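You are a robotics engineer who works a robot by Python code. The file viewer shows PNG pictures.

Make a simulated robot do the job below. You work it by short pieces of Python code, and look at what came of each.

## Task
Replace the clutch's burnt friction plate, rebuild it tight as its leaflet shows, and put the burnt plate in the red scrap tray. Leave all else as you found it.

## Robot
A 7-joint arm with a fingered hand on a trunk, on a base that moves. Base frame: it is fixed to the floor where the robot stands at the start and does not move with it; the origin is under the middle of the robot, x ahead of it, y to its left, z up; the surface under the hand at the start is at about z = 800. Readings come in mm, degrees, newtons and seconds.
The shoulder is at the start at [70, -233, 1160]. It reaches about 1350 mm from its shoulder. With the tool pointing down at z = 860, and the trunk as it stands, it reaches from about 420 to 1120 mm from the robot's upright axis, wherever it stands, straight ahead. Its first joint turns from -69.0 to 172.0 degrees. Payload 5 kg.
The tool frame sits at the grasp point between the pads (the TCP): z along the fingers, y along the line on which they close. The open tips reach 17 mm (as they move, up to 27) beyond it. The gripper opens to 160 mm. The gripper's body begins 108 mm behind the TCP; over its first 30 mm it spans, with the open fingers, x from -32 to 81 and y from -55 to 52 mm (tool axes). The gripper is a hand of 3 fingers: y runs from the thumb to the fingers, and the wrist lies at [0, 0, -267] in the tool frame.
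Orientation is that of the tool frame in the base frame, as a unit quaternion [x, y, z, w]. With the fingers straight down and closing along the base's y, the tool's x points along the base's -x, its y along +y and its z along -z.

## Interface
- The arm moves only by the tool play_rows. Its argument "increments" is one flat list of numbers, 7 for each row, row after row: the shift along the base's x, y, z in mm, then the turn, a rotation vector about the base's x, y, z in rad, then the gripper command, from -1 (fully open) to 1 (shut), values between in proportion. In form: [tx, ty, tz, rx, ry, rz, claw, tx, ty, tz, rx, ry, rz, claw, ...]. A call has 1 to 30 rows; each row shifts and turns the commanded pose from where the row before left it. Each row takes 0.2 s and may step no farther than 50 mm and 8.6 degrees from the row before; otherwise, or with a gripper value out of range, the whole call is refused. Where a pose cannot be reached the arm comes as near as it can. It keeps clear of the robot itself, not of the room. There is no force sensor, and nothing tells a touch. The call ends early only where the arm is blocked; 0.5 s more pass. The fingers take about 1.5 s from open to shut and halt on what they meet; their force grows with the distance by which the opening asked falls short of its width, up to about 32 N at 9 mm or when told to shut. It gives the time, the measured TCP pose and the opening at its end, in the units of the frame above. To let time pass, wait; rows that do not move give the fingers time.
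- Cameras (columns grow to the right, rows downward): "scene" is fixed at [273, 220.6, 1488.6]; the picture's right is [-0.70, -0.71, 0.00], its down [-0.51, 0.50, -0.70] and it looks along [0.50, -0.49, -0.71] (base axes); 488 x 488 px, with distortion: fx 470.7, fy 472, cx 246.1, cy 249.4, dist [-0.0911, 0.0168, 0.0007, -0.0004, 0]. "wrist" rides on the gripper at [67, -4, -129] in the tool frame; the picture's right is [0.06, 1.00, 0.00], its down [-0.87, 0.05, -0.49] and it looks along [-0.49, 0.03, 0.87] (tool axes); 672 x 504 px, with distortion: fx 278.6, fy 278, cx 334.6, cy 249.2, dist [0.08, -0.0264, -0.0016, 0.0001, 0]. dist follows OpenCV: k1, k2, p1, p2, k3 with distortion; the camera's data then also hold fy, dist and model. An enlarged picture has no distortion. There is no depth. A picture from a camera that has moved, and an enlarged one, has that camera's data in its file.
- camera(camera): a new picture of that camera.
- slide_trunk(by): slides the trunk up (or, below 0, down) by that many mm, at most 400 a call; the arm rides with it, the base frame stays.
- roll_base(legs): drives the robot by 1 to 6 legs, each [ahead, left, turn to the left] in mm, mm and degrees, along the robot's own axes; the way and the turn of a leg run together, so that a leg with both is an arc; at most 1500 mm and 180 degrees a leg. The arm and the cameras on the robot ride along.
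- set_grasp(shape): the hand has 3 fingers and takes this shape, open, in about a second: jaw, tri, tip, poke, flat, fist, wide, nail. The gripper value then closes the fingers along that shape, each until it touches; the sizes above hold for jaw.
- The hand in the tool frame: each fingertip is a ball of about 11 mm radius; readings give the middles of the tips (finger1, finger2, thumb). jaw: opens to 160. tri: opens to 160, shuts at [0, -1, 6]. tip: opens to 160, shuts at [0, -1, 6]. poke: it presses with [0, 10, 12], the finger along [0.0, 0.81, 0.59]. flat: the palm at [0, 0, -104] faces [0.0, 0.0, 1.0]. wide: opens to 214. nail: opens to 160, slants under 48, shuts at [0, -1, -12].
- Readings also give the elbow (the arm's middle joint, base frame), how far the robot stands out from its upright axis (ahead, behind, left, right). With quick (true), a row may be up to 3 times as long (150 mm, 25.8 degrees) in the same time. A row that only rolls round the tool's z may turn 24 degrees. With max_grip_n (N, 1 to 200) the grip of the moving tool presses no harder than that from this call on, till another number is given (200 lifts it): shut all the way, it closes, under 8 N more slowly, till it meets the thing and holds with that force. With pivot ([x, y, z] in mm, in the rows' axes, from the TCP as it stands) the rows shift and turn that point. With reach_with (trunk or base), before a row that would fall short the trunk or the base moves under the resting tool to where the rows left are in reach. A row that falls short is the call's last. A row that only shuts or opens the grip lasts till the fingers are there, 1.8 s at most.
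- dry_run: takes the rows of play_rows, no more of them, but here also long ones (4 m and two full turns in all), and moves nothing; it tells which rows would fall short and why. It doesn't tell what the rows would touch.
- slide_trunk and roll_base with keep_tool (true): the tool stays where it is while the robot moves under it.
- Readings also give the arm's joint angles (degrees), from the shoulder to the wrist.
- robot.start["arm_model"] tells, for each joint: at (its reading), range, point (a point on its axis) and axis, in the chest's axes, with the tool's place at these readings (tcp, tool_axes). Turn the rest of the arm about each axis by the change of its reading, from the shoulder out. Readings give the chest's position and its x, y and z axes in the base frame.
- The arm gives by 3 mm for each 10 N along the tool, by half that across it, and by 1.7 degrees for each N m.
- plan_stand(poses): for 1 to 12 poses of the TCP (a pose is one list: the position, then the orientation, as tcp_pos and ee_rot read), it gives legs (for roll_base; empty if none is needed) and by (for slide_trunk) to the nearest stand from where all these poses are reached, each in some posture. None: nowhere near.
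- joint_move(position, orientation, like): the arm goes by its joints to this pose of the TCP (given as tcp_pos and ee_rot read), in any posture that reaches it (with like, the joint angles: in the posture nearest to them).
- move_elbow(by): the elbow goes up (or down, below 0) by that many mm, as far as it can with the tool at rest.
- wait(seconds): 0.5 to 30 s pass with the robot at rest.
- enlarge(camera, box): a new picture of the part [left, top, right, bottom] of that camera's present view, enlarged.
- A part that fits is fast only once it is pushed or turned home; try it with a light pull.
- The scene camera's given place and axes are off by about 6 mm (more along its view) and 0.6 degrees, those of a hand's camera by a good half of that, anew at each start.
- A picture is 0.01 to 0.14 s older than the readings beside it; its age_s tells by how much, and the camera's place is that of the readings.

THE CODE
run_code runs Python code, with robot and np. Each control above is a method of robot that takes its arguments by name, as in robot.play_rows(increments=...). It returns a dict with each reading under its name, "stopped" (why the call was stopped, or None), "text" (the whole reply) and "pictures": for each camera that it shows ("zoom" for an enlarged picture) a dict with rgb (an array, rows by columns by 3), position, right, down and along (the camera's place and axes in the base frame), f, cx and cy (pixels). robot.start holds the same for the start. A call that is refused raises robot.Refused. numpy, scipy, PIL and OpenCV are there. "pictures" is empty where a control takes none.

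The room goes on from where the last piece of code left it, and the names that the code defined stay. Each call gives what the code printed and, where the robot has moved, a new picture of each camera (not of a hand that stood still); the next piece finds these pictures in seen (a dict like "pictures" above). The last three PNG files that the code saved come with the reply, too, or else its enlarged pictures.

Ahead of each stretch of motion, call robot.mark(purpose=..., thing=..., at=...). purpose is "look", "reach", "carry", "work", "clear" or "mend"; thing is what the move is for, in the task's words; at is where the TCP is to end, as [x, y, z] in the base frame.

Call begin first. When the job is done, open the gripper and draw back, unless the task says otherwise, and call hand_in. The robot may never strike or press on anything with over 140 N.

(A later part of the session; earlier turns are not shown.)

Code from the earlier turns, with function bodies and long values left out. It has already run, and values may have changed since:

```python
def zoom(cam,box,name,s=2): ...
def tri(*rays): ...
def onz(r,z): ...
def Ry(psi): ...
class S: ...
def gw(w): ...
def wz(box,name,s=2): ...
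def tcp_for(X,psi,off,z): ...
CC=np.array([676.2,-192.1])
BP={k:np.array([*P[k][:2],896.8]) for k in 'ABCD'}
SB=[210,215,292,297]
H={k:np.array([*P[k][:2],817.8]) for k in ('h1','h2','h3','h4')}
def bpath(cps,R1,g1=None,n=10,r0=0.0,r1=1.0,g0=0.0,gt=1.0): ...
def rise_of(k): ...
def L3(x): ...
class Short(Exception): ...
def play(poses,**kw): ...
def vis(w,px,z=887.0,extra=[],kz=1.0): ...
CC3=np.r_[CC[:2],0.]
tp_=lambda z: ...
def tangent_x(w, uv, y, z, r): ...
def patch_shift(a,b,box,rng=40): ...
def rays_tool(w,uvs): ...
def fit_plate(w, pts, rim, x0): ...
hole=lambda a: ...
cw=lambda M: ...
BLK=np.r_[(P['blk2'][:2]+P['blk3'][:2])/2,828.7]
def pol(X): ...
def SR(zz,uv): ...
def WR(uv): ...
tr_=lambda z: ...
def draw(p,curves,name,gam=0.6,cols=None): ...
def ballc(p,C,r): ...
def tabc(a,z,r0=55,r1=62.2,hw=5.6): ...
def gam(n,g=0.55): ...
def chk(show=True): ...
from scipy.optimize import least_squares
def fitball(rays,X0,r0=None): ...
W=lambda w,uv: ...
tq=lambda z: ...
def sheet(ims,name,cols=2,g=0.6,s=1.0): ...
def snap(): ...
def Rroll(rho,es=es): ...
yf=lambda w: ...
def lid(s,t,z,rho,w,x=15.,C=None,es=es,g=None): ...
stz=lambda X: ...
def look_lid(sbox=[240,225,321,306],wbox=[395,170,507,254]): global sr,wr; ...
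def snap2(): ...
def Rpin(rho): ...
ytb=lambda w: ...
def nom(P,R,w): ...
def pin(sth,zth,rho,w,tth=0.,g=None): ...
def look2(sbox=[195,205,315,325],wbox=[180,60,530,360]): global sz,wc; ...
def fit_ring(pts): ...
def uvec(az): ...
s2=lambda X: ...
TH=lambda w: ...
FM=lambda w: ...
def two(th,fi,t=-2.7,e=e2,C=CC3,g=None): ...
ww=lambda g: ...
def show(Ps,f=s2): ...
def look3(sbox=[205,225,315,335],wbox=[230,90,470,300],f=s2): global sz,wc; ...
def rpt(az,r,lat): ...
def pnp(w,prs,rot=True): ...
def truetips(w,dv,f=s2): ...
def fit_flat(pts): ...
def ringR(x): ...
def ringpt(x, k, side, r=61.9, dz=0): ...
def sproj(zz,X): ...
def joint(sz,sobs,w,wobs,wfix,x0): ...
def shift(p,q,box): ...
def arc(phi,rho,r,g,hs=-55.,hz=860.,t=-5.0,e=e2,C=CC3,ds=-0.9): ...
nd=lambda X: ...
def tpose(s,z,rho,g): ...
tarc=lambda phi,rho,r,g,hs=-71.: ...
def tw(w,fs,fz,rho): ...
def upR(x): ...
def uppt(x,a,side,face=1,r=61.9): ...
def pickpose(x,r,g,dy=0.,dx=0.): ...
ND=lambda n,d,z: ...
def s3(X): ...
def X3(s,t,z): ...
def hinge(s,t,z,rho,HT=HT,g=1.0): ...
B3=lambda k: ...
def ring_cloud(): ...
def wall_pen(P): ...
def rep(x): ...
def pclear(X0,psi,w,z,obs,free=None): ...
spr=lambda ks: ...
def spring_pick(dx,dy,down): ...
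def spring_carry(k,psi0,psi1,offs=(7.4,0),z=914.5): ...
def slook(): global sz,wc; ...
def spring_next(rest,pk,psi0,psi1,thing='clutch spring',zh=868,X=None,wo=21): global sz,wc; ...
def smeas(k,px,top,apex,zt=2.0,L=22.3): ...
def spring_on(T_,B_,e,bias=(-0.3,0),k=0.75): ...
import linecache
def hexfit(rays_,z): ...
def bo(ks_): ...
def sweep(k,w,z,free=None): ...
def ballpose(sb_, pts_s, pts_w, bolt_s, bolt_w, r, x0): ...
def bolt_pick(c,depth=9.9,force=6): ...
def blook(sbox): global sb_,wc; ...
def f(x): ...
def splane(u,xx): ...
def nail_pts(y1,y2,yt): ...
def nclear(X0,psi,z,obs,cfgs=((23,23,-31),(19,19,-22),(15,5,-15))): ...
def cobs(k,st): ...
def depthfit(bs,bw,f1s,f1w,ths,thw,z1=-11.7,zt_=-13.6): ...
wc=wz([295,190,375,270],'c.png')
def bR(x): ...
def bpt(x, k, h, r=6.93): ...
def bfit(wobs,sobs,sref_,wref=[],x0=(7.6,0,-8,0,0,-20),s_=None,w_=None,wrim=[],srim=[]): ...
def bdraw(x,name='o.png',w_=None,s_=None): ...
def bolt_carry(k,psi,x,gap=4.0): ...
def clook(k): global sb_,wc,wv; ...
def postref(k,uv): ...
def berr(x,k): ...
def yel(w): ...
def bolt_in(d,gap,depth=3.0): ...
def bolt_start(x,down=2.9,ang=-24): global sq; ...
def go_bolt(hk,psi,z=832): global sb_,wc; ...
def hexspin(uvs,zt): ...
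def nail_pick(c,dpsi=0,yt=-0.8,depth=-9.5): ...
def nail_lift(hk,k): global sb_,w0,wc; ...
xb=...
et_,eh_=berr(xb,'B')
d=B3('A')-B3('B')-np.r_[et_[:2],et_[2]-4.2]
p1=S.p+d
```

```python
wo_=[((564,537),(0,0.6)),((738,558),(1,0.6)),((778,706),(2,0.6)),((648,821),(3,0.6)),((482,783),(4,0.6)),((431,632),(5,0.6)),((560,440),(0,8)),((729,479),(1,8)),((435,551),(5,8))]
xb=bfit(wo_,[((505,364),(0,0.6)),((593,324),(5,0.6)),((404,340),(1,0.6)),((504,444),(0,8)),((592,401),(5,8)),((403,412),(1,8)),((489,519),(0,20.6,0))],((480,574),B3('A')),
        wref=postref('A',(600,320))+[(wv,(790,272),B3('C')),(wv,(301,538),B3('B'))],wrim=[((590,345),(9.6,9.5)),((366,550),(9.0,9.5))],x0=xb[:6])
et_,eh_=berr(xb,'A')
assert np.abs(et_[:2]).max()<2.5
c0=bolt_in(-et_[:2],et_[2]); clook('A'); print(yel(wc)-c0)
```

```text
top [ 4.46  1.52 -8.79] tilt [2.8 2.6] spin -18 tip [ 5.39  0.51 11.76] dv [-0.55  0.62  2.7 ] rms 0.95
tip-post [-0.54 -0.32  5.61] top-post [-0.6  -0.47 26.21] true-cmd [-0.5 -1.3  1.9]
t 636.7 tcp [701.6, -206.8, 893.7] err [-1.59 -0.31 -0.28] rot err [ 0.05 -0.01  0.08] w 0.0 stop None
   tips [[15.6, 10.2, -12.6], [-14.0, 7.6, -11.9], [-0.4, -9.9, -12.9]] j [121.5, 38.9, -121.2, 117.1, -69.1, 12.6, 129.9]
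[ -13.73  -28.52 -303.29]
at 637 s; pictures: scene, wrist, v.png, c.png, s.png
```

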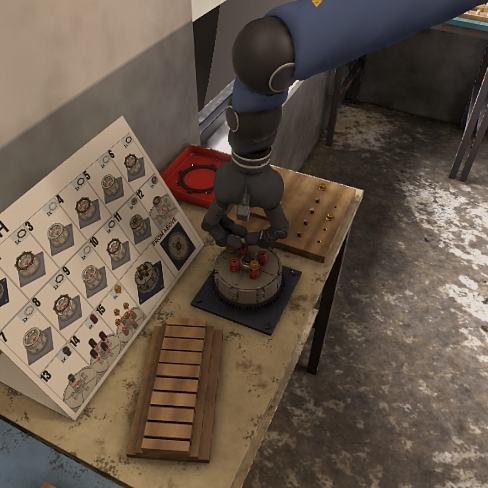

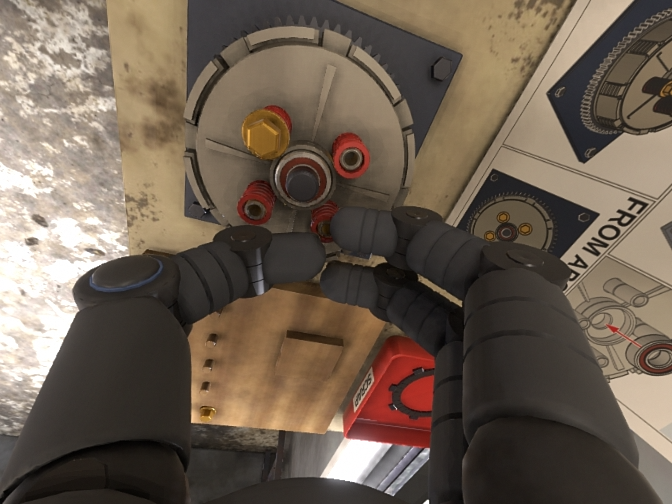

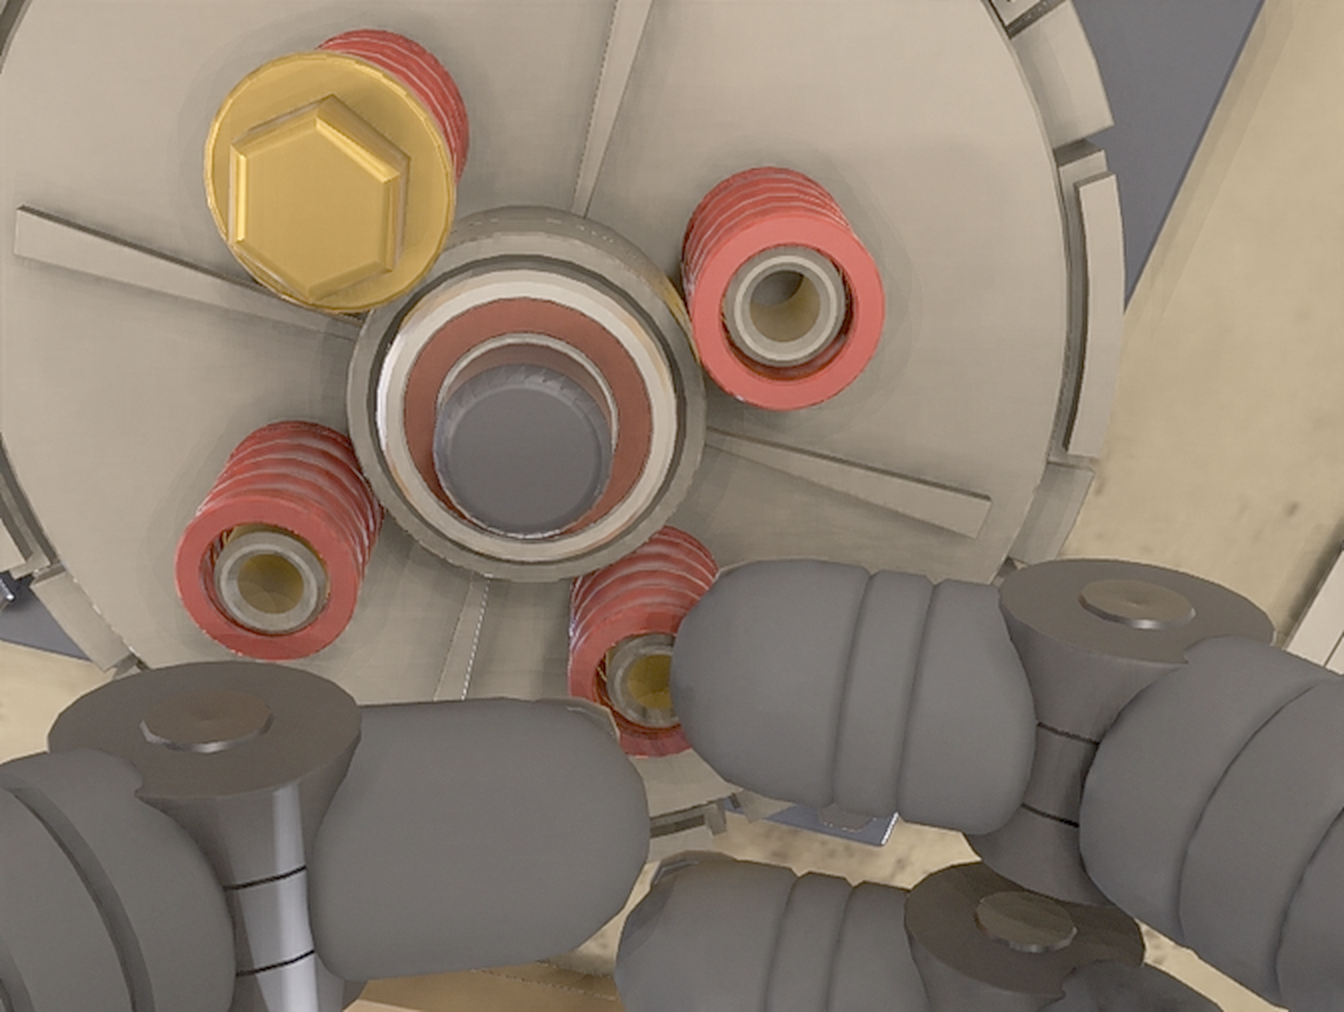

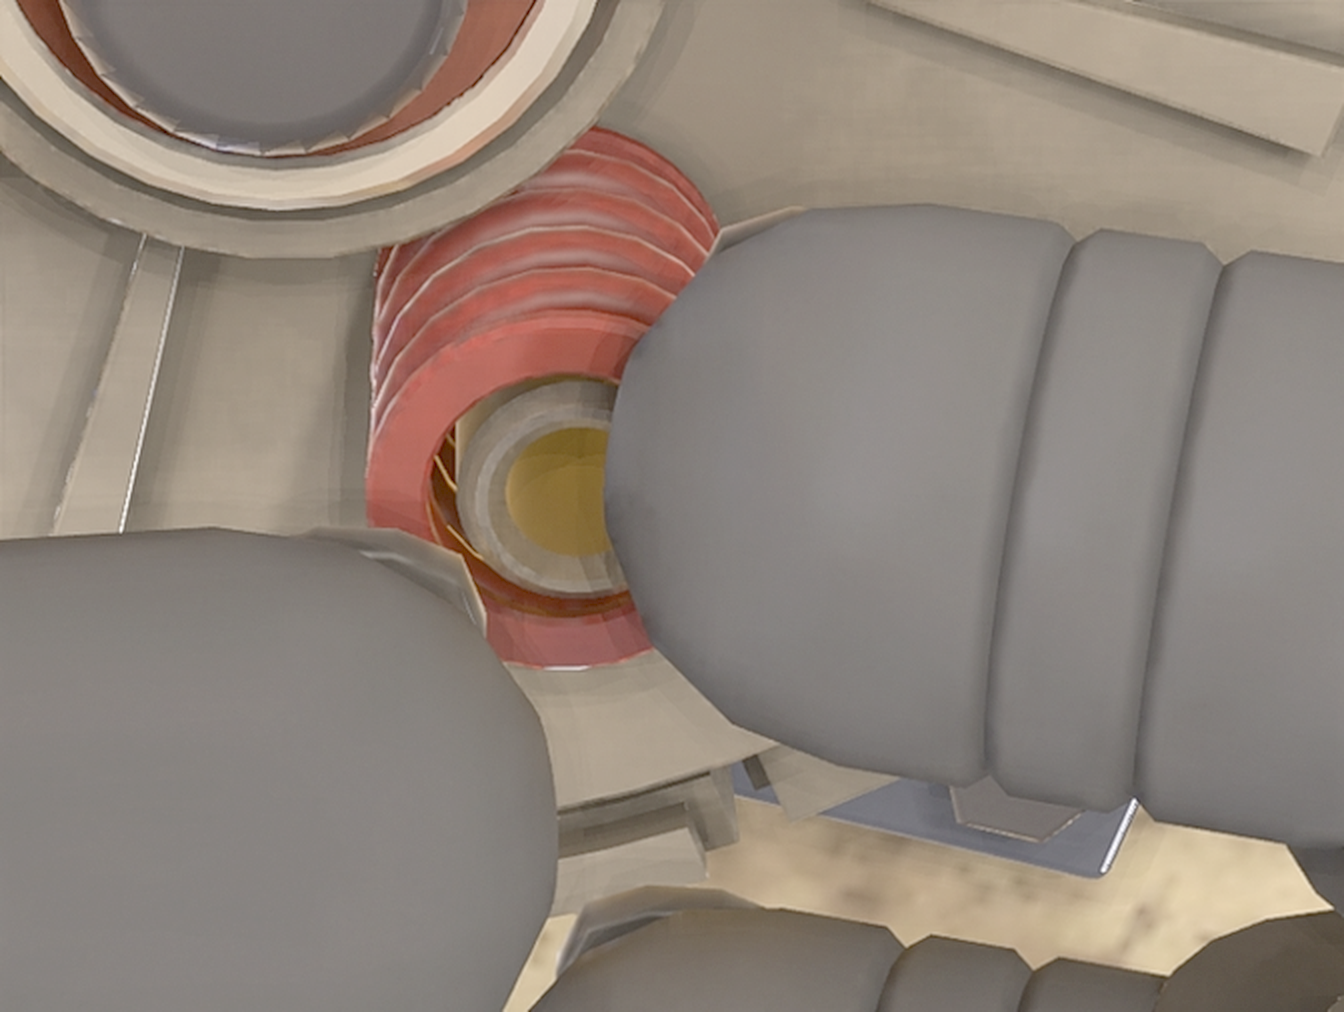

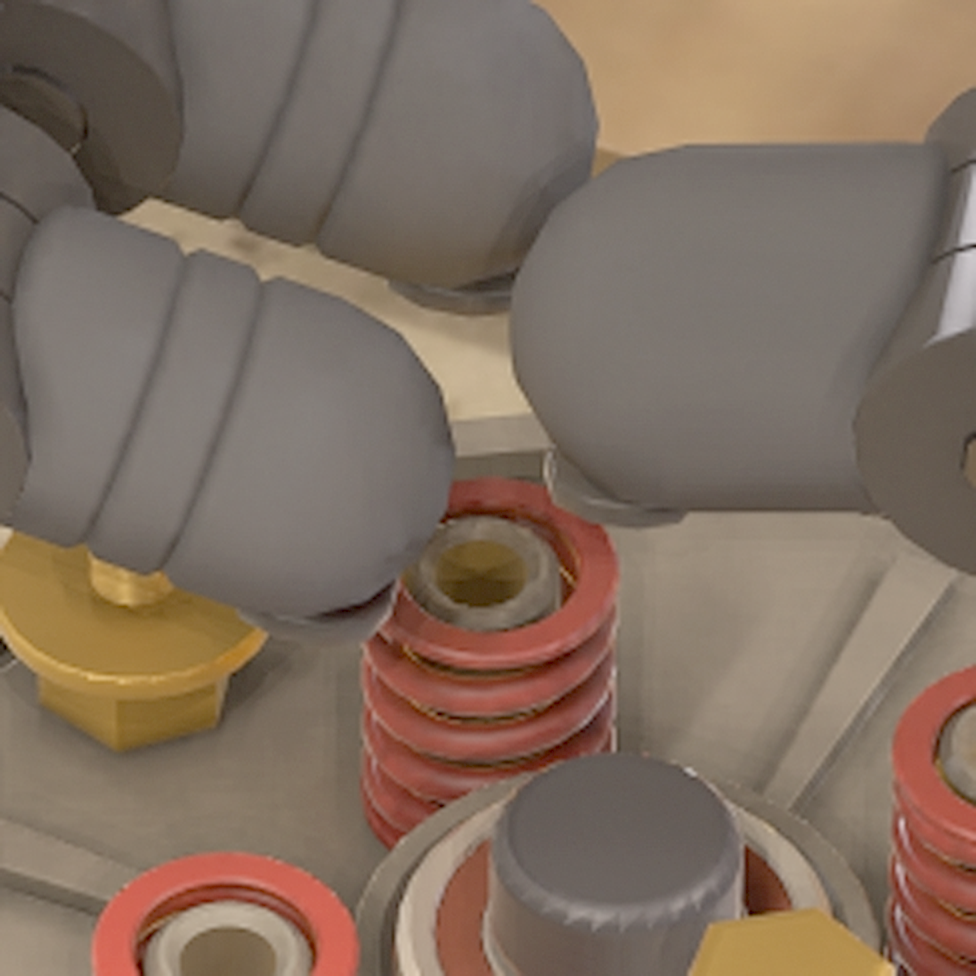

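```python
z1=zoom('scene',SB,'r.png'); gam('r.png')
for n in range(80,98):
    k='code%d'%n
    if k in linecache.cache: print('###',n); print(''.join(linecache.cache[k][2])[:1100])
```

```text
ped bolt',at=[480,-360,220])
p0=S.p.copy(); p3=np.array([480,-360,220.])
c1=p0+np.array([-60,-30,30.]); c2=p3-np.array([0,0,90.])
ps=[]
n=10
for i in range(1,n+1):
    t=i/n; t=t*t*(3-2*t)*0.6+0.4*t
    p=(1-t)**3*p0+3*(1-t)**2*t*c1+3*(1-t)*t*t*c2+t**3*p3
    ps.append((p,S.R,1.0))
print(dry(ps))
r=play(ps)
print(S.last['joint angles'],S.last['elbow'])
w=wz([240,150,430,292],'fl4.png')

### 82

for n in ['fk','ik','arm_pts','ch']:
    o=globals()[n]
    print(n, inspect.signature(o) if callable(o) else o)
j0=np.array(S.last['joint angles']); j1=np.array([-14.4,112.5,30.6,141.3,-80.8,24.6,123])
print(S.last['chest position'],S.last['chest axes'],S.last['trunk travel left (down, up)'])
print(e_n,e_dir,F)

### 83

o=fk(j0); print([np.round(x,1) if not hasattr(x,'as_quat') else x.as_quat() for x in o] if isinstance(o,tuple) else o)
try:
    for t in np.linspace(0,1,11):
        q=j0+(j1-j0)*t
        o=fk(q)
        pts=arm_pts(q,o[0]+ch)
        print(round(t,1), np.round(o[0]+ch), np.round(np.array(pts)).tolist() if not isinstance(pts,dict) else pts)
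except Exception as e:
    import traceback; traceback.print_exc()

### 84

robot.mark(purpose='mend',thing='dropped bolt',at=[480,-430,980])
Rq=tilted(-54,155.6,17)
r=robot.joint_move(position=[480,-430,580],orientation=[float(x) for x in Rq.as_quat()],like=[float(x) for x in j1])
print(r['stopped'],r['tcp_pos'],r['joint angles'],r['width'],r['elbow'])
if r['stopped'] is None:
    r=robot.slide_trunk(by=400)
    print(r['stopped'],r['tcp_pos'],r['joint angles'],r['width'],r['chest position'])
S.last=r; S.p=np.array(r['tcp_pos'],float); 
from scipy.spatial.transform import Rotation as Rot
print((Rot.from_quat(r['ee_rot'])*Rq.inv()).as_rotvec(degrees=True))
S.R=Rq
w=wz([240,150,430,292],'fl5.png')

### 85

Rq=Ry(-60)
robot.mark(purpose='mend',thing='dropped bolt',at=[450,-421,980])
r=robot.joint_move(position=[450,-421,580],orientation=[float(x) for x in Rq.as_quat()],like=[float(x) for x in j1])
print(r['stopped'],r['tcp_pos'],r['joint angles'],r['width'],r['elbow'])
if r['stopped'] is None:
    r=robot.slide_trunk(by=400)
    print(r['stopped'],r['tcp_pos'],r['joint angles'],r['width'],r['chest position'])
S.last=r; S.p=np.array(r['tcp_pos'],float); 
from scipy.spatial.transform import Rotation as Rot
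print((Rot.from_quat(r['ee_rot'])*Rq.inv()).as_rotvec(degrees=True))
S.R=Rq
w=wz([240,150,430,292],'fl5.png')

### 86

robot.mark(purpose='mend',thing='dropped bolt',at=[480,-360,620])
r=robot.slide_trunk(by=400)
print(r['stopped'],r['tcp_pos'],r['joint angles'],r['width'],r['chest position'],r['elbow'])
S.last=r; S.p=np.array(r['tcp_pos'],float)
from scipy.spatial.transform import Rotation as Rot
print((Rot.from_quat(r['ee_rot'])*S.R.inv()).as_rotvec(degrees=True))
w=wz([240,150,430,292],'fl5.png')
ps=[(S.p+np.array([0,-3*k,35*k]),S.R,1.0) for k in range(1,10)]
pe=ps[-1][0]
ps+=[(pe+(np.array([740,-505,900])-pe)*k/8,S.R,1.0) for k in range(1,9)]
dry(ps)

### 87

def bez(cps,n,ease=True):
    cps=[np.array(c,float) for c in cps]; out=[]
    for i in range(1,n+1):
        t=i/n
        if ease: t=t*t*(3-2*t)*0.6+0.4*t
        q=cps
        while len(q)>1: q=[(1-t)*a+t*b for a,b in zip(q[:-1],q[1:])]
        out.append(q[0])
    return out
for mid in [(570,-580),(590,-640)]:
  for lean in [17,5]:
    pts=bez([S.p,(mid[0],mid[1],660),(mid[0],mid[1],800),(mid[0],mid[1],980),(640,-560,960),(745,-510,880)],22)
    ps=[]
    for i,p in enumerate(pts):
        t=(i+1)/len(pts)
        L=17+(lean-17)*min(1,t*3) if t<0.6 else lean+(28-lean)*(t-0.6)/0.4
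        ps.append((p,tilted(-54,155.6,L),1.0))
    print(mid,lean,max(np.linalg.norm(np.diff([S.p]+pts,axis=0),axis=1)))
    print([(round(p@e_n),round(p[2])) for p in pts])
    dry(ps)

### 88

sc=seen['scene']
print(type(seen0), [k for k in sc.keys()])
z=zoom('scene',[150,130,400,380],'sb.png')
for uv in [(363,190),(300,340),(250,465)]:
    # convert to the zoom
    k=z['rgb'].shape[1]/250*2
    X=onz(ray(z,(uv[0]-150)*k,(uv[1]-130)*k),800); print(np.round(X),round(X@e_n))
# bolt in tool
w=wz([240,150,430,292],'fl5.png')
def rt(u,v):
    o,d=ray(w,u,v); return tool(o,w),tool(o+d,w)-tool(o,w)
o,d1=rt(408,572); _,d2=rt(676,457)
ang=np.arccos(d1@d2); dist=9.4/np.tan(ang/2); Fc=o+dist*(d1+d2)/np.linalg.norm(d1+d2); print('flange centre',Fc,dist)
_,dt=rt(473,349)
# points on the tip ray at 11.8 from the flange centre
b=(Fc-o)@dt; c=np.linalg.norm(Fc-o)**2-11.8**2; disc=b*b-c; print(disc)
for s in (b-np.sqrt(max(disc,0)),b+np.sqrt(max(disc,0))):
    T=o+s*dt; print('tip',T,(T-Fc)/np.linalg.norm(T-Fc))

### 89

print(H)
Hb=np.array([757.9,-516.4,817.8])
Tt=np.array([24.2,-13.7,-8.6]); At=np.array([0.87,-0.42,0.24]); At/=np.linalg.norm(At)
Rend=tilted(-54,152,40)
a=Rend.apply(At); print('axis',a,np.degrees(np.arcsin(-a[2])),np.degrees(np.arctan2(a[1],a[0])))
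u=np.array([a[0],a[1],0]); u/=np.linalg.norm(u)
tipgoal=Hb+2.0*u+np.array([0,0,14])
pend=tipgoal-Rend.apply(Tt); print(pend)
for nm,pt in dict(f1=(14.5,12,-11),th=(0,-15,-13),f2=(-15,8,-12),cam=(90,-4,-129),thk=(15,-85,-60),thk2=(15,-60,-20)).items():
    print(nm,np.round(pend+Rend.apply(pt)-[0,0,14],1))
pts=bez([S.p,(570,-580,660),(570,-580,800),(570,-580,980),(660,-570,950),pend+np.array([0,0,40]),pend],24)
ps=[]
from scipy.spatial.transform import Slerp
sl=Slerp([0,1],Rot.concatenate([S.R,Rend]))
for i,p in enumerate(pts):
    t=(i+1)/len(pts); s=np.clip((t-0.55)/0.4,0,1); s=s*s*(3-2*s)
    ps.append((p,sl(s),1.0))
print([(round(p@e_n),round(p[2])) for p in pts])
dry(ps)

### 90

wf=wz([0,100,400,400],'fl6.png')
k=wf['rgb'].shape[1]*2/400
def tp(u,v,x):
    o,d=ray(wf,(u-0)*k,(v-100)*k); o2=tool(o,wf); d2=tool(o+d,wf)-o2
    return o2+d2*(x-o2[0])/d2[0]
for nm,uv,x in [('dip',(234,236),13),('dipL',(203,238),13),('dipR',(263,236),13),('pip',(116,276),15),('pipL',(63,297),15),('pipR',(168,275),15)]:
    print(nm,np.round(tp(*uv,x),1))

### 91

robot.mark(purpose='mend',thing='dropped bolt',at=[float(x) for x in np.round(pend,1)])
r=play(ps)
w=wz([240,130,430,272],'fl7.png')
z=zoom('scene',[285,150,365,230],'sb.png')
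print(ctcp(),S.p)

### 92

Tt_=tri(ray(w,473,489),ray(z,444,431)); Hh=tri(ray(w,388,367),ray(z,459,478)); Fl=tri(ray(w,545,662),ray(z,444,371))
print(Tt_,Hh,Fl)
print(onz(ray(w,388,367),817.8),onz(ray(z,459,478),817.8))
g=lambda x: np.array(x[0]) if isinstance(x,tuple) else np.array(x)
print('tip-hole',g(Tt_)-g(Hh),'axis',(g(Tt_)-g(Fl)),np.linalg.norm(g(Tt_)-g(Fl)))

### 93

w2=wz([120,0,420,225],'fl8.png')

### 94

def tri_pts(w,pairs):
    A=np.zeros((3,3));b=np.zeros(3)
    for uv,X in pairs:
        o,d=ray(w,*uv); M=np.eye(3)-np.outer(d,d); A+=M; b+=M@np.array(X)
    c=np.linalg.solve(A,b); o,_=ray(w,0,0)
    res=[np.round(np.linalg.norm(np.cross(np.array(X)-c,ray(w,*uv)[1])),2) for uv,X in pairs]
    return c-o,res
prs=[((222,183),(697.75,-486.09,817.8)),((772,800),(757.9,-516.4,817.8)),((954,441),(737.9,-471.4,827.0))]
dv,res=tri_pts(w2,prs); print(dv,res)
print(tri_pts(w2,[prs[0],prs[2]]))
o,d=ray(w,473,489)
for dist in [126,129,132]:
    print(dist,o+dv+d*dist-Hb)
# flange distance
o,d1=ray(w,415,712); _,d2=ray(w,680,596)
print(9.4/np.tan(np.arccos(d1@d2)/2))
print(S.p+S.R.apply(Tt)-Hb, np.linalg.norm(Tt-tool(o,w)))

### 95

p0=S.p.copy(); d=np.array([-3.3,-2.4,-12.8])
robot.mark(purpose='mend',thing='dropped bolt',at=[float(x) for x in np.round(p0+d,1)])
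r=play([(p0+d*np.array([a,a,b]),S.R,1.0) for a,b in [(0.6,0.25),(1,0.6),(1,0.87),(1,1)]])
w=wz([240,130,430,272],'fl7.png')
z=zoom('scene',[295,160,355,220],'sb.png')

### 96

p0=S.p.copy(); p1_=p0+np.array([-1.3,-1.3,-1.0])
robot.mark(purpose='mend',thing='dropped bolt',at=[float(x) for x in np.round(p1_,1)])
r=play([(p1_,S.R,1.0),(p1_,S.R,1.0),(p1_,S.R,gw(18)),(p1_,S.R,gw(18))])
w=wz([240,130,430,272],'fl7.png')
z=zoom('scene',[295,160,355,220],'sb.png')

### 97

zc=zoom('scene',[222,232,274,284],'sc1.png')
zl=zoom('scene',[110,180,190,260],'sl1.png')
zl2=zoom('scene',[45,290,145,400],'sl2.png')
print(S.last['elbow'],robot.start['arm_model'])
at 637 s; pictures: r.png
```

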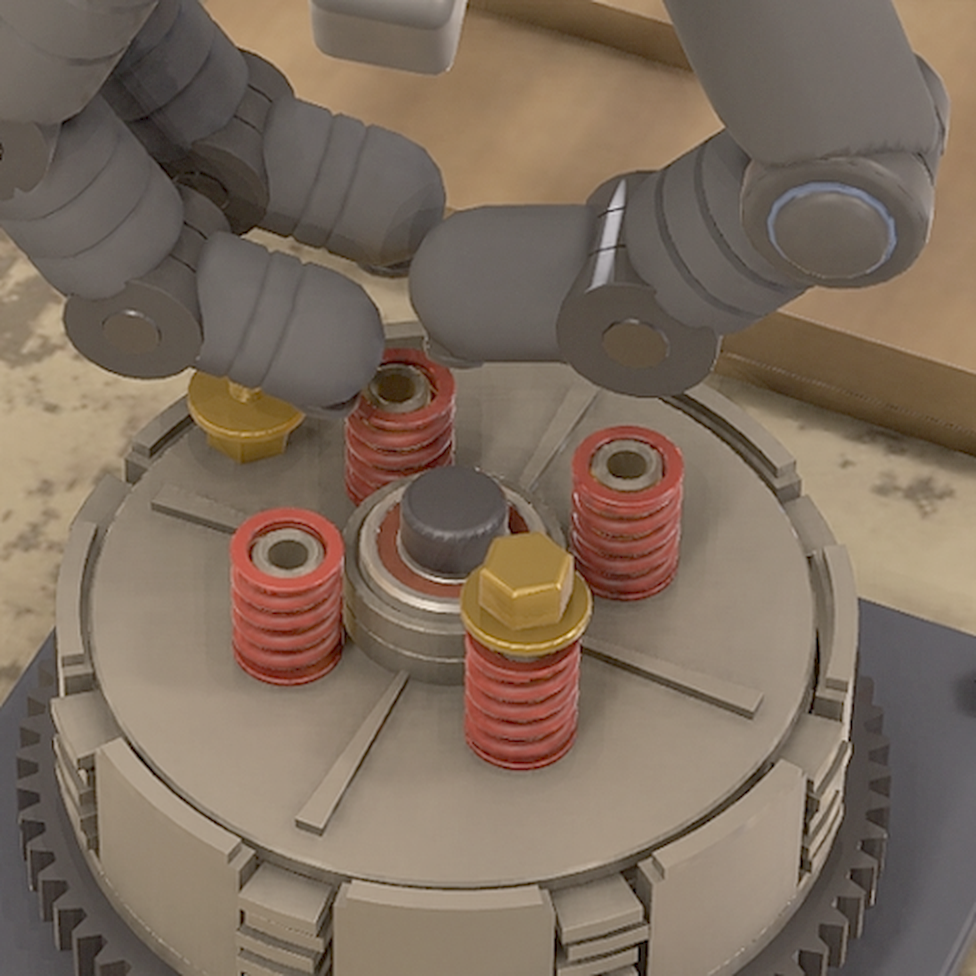

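```python
for u,z_ in (((246,402),874.6),((243,463),865.3),((284,451),865.3),((211,452),865.3)): print(np.round(onz(SR(z1,u),z_),1))
XI=onz(SR(z1,(246,402)),874.6); print(np.linalg.norm(XI[:2]-CC3[:2]),np.degrees(np.arctan2(*(XI-CC3)[1::-1])),[np.linalg.norm(XI[:2]-BP[k][:2]).round(1) for k in 'AC'])
obs=[(CC,7.9,879,887.8),(CC,16.9,865,876.2),(CC,14,870,879.3)]+[(BP[j],8.5,866,888.6) for j in 'ABCD']+[(BP['D'],9.6,892,902.2)]
print({a:nclear(XI,a,872.3,obs,cfgs=((21,21,-23),(13,8,-13))) for a in range(-40,50,5)})
def cam_pts():
    return np.array([[x_,y_,z_] for x_ in (55,92) for y_ in (-22,15) for z_ in (-112,-165)])
print(BLK)
zb=zoom('scene',[235,160,365,270],'b.png'); gam('b.png')
```

```text
[ 723.3 -192.5  874.6]
[ 720.8 -189.2  865.3]
[ 718.2 -195.5  865.3]
[ 726.  -187.3  865.3]
47.09006446644161 -0.4942563393637041 [np.float64(24.8), np.float64(44.0)]
{-40: (-2.4, 'th'), -35: (-0.4, 'th'), -30: (1.2, 'th'), -25: (2.9, 'th'), -20: (4.6, 'th'), -15: (6.1, 'th'), -10: (7.4, 'th'), -5: (8.6, 'th'), 0: (9.0, 'f1'), 5: (7.0, 'f1'), 10: (4.4, 'f1'), 15: (1.6, 'f1'), 20: (-1.5, 'f1'), 25: (-4.7, 'f1'), 30: (-6.8, 'f1'), 35: (-6.3, 'f1'), 40: (-7.0, 'f1'), 45: (-7.8, 'f1')}
[ 802.05 -364.11  828.7 ]
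at 637 s; pictures: b.png
```

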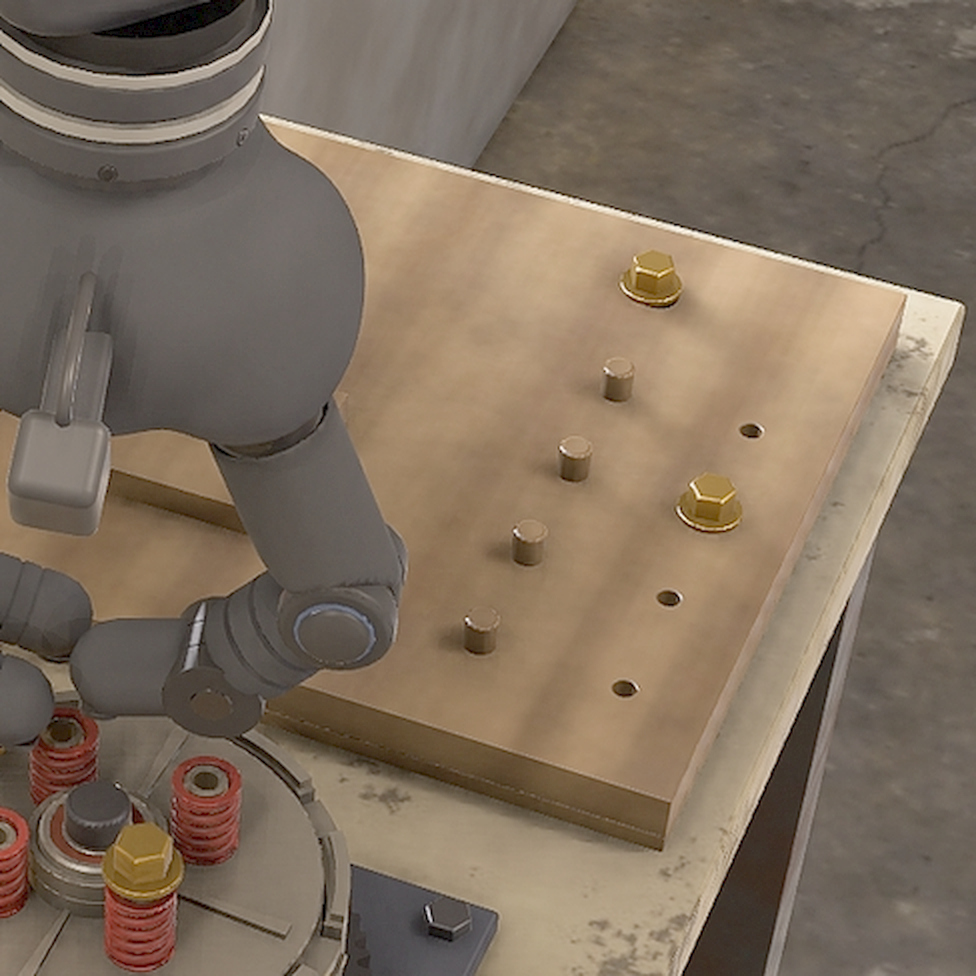

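```python
hv=tcp_for(XI,-15,(7.6,-0.5),893)
robot.mark(purpose='mend',thing='fallen clutch bolt',at=L3(np.r_[hv[:2],872]))
play(bpath([S.p+[0,0,9],hv+[0,0,10],hv],Ry(-15),gw(21),n=7,r0=0.1,r1=0.9,g0=0.1,gt=0.5),quick=True)
wc=wz([235,120,425,310],'c.png'); gam('c.png'); sb_=zoom('scene',[205,218,265,278],'s.png'); gam('s.png')
```

```text
t 638.5 tcp [730.4, -194.4, 893.1] err [-0.36 -0.41  0.1 ] rot err [ 0.14  0.21 -0.06] w 19.3 stop None
   tips [[15.7, 20.8, -12.1], [-14.9, 20.5, -12.1], [-0.6, -22.1, -13.2]] j [122.0, 34.7, -124.2, 110.4, -67.3, 19.2, 86.9]
at 639 s; pictures: scene, wrist, c.png, s.png
```

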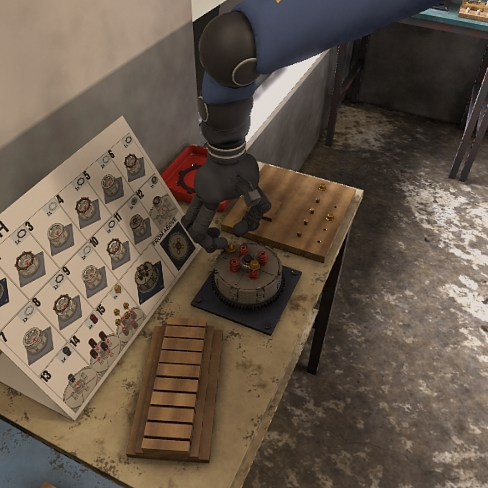

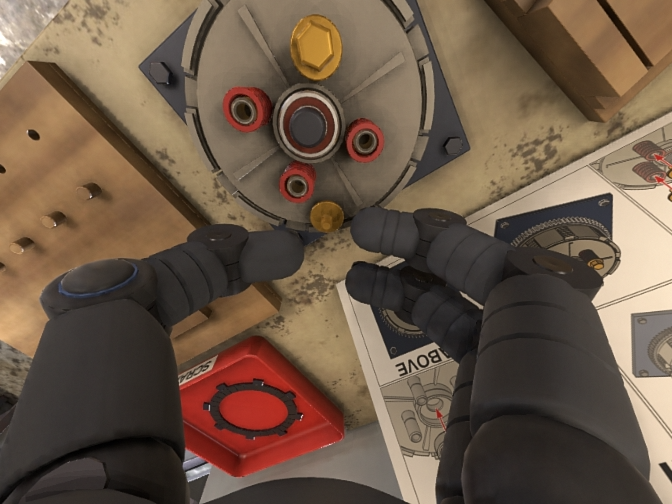

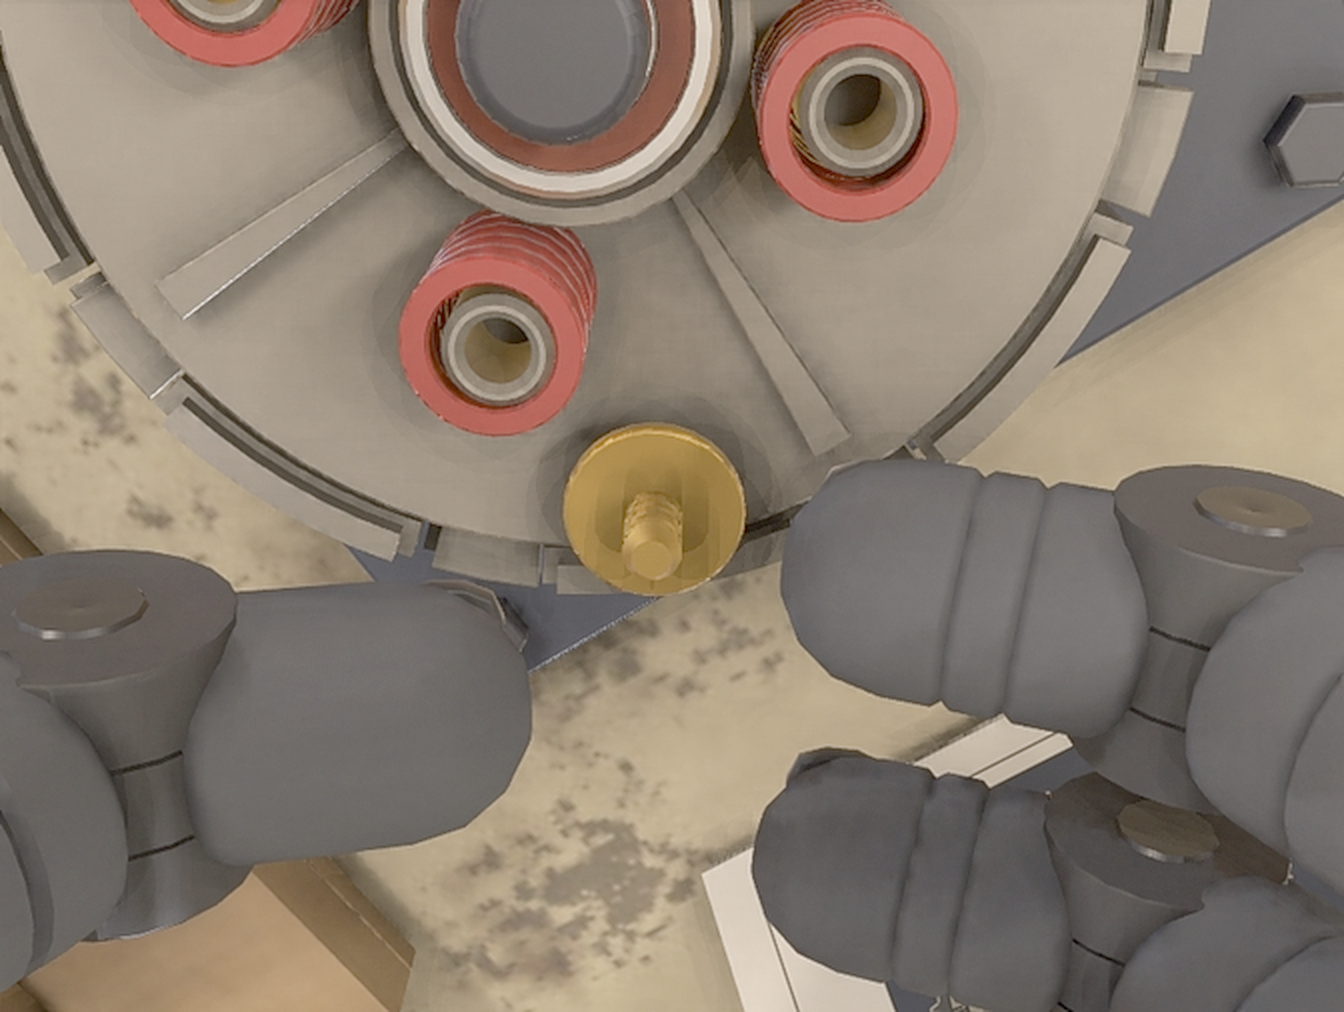

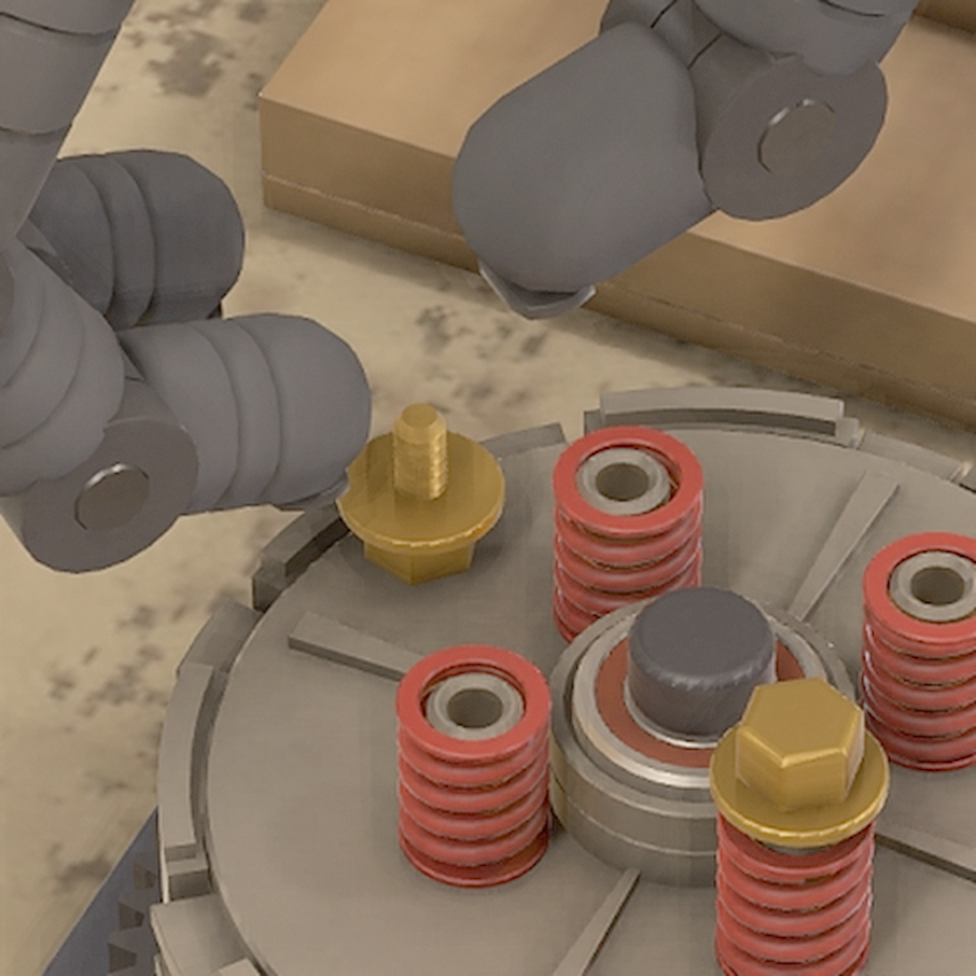

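```python
t=vis(wc,{'A':(498,347),'C':(861,112)}); dv=t-wc['tcp']
for a,b in (((651,559),(419,414)),((654,511),(421,486))):
    o,d=W(wc,a); X,res=tri((o+dv,d),SR(sb_,b)); print(np.round(X,2),res,np.round(wc['Rt'].inv().apply(X-t),2))
o,d=W(wc,(654,511)); Xf=onz((o+dv,d),874.8); c=wc['Rt'].inv().apply(Xf-t); print(Xf,c)
p0=S.p.copy(); d=S.R.apply([c[0]-7.8,c[1]+0.3,0]); down=t[2]-873.3
rows=[(p0+d*min(1,4*f)+[0,0,-down*f],S.R,S.g) for f in (0.15,0.5,0.85,1)]
play(rows)
wc=wz([235,120,425,310],'c.png'); gam('c.png'); sb_=zoom('scene',[205,218,265,278],'s.png'); gam('s.png')
```

```text
dv [0.06 0.19 1.55] res [np.float64(0.22), np.float64(0.22)] true tcp [ 730.8 -195.   894.9] vs cmd [ 0.  -1.   1.9]
[ 724.62 -194.23  886.29] [0.07, 0.07] [ 6.14 -0.9   8.64]
[ 724.31 -194.06  875.1 ] [0.06, 0.06] [ 6.43 -0.82 19.83]
[ 724.38 -194.12  874.8 ] [ 6.35 -0.86 20.13]
t 639.8 tcp [731.3, -194.9, 869.5] err [-0.71  0.01 -1.89] rot err [ 0.14  0.21 -0.17] w 19.3 stop None
   tips [[15.7, 20.8, -12.1], [-14.9, 20.5, -12.1], [-0.6, -22.1, -13.2]] j [120.1, 34.6, -124.4, 110.2, -66.5, 17.3, 87.0]
at 640 s; pictures: scene, wrist, c.png, s.png
```

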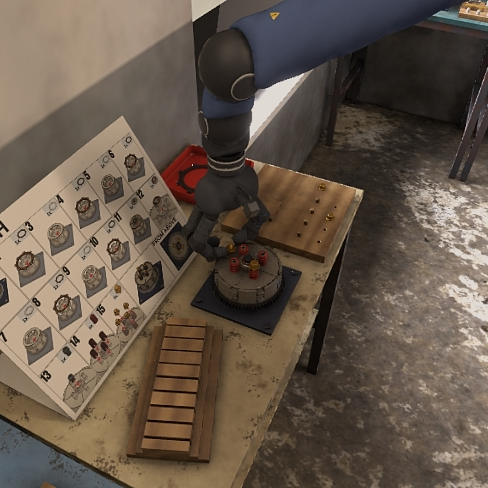

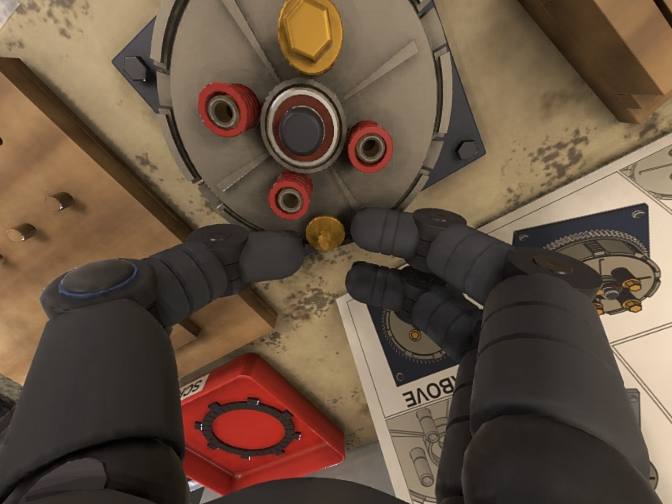

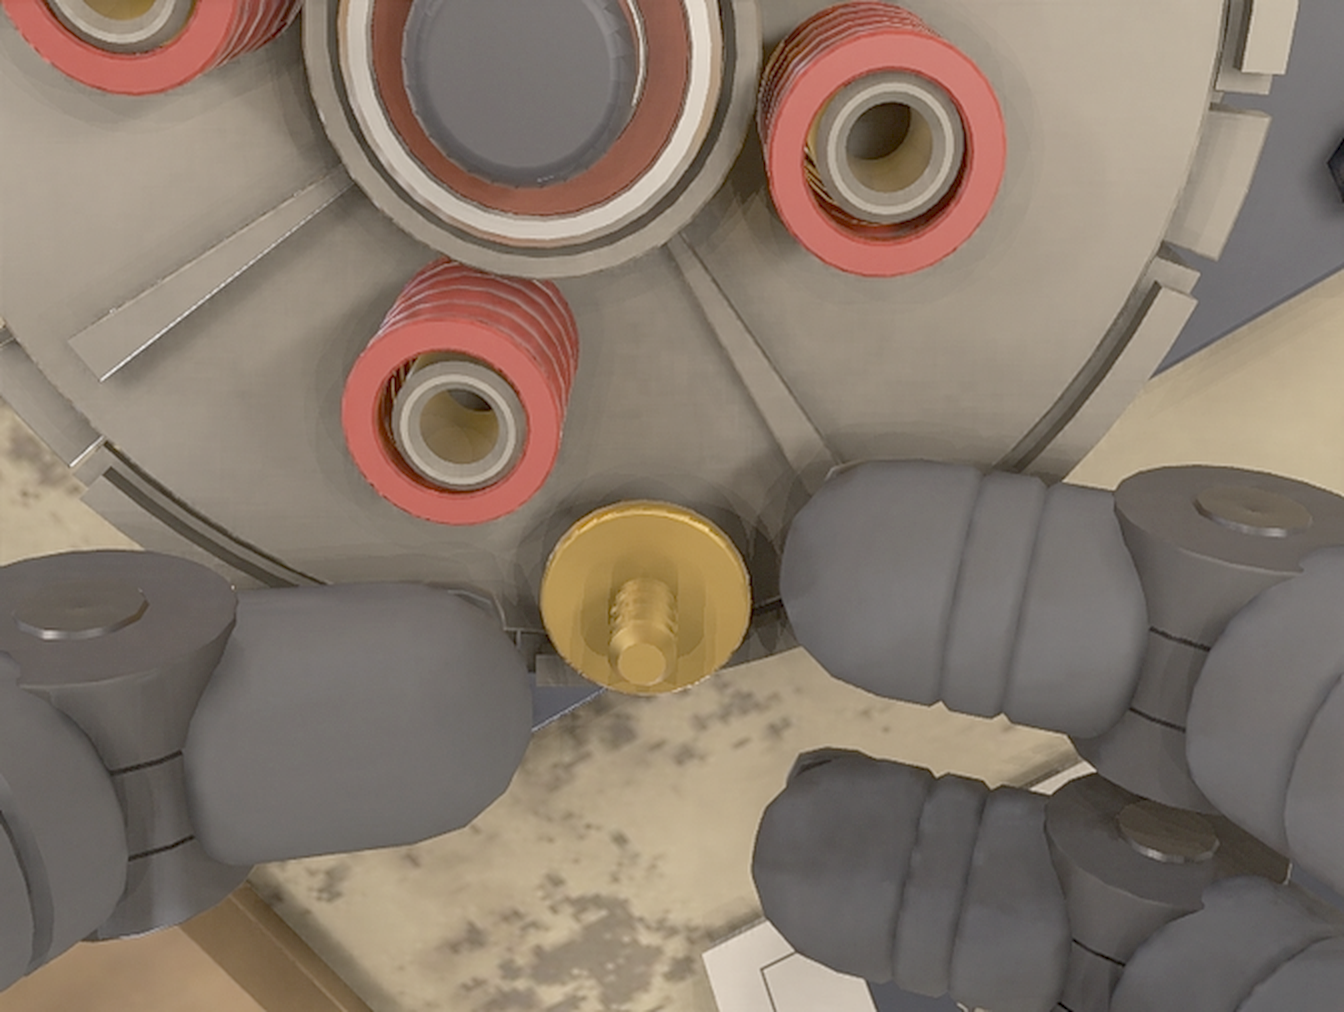

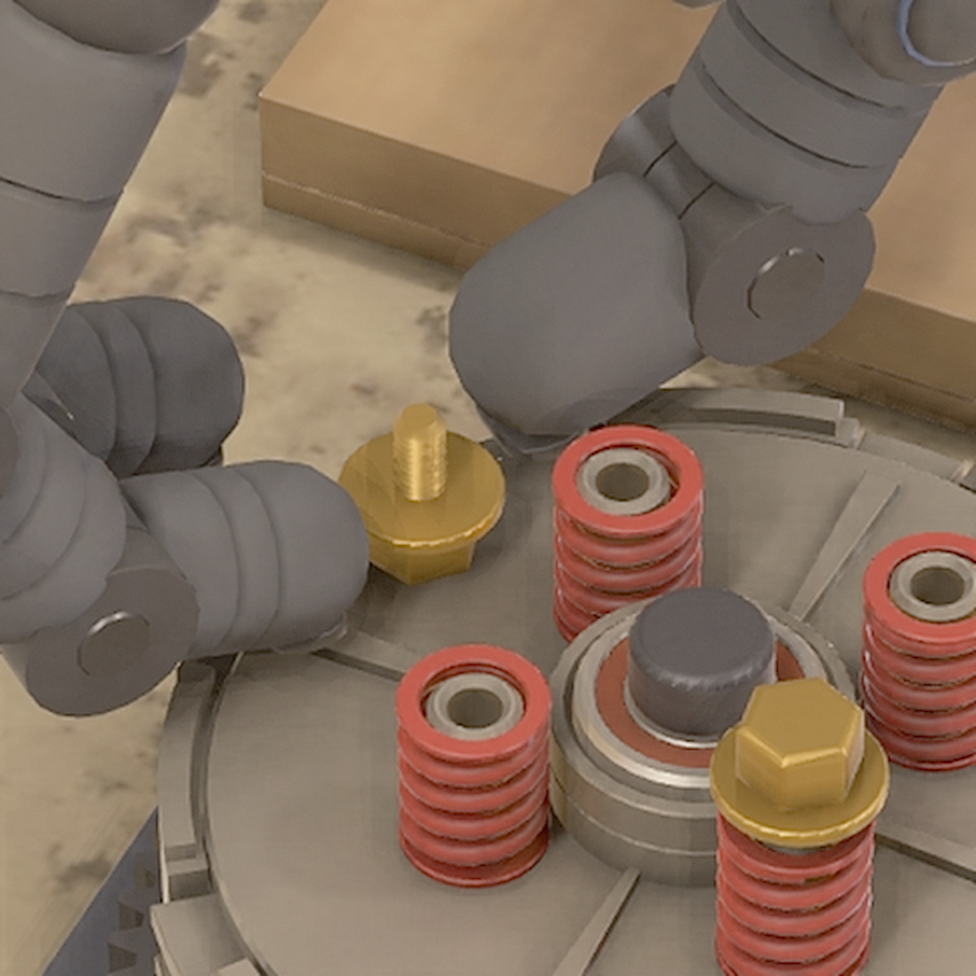

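```python
t=vis(wc,{'A':(459,427),'C':(888,146)}); dv=t-wc['tcp']
def f(x):
    T=wc['tcp']+x[:3]; res=[]
    for k,u in (('A',(459,427)),('C',(888,146))):
        o,d=W(wc,u); v=B3(k)-o-x[:3]; res+=list((v-(v@d)*d)/0.15)
    for cen,rr_,ps,pw in ((x[3:6],10.2,[(369,545),(345,490),(345,605)],[(781,575),(803,505),(830,665)]),(x[6:9],11.9,[(449,335),(468,270),(480,405)],[(531,710),(505,628),(490,795)])):
        X=T+wc['Rt'].apply(cen)
        for u in ps: o,d=SR(sb_,u); res.append((np.linalg.norm(np.cross(X-o,d))-rr_)/0.2)
        for o,d in rays_tool(wc,pw): res.append((np.linalg.norm(np.cross(cen-o,d))-rr_)/0.2)
    return res+[(x[3]-15)/0.5,x[6]/0.5,(x[5]+11.7)/0.5,(x[8]+13.2)/0.5]
s=least_squares(f,np.r_[dv,15,21,-12,0,-22,-13]); print(np.round(s.x,2),np.round(s.fun,1)); T=wc['tcp']+s.x[:3]; print(T)
o,d=W(wc,(645,598)); X,res=tri((o+s.x[:3],d),SR(sb_,(421,486))); print(X,res,wc['Rt'].inv().apply(X-T))
```

```text
dv [-0.11  0.1  -0.96] res [np.float64(0.01), np.float64(0.01)] true tcp [ 731.9 -194.9  870.8] vs cmd [-0.1 -0.  -0.6]
[  0.02   0.22  -0.87  15.31  20.79 -11.63   0.25 -22.64 -12.43] [-1.  -0.7 -0.2 -0.8 -0.8 -0.2  0.6 -0.4 -1.9  0.9  0.8 -1.5  0.8  0.6  0.9  0.  -0.5 -2.   0.6  0.5  0.1  1.5]
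[ 732.04 -194.8   870.92]
[ 723.81 -193.66  875.7 ] [0.1, 0.1] [ 8.26 -1.05 -4.74]
at 640 s; pictures: none, as the robot has not moved
```

```python
p1=S.p+S.R.apply([0.2,-0.6,0])+[0,0,2.8]
play([(p1,S.R,gw(17)),(p1,S.R,1.0)],max_grip_n=5)
w0=wz([295,190,375,270],'c0.png'); gam('c0.png')
play([(p1+[0,0,dz],S.R,1.0) for dz in (1.5,5)])
wc=wz([295,190,375,270],'c.png'); gam('c.png'); sb_=zoom('scene',[205,218,265,278],'s.png'); gam('s.png')
```

```text
t 641.1 tcp [732.9, -194.5, 875.6] err [1.24 0.94 1.41] rot err [ 0.14  0.21 -0.17] w 0.0 stop None
   tips [[15.3, 9.3, -10.7], [-14.8, 8.0, -11.8], [-0.3, -10.6, -13.0]] j [120.8, 34.5, -125.0, 110.2, -66.2, 17.8, 87.1]
t 641.9 tcp [731.8, -196.8, 878.0] err [ 0.14 -1.36 -1.19] rot err [ 0.14  0.21 -0.17] w 0.0 stop None
   tips [[15.3, 9.3, -10.7], [-15.0, 6.5, -12.4], [-0.3, -10.6, -13.0]] j [121.0, 34.5, -124.8, 110.2, -66.4, 18.1, 87.0]
at 642 s; pictures: scene, wrist, c0.png, c.png, s.png
```

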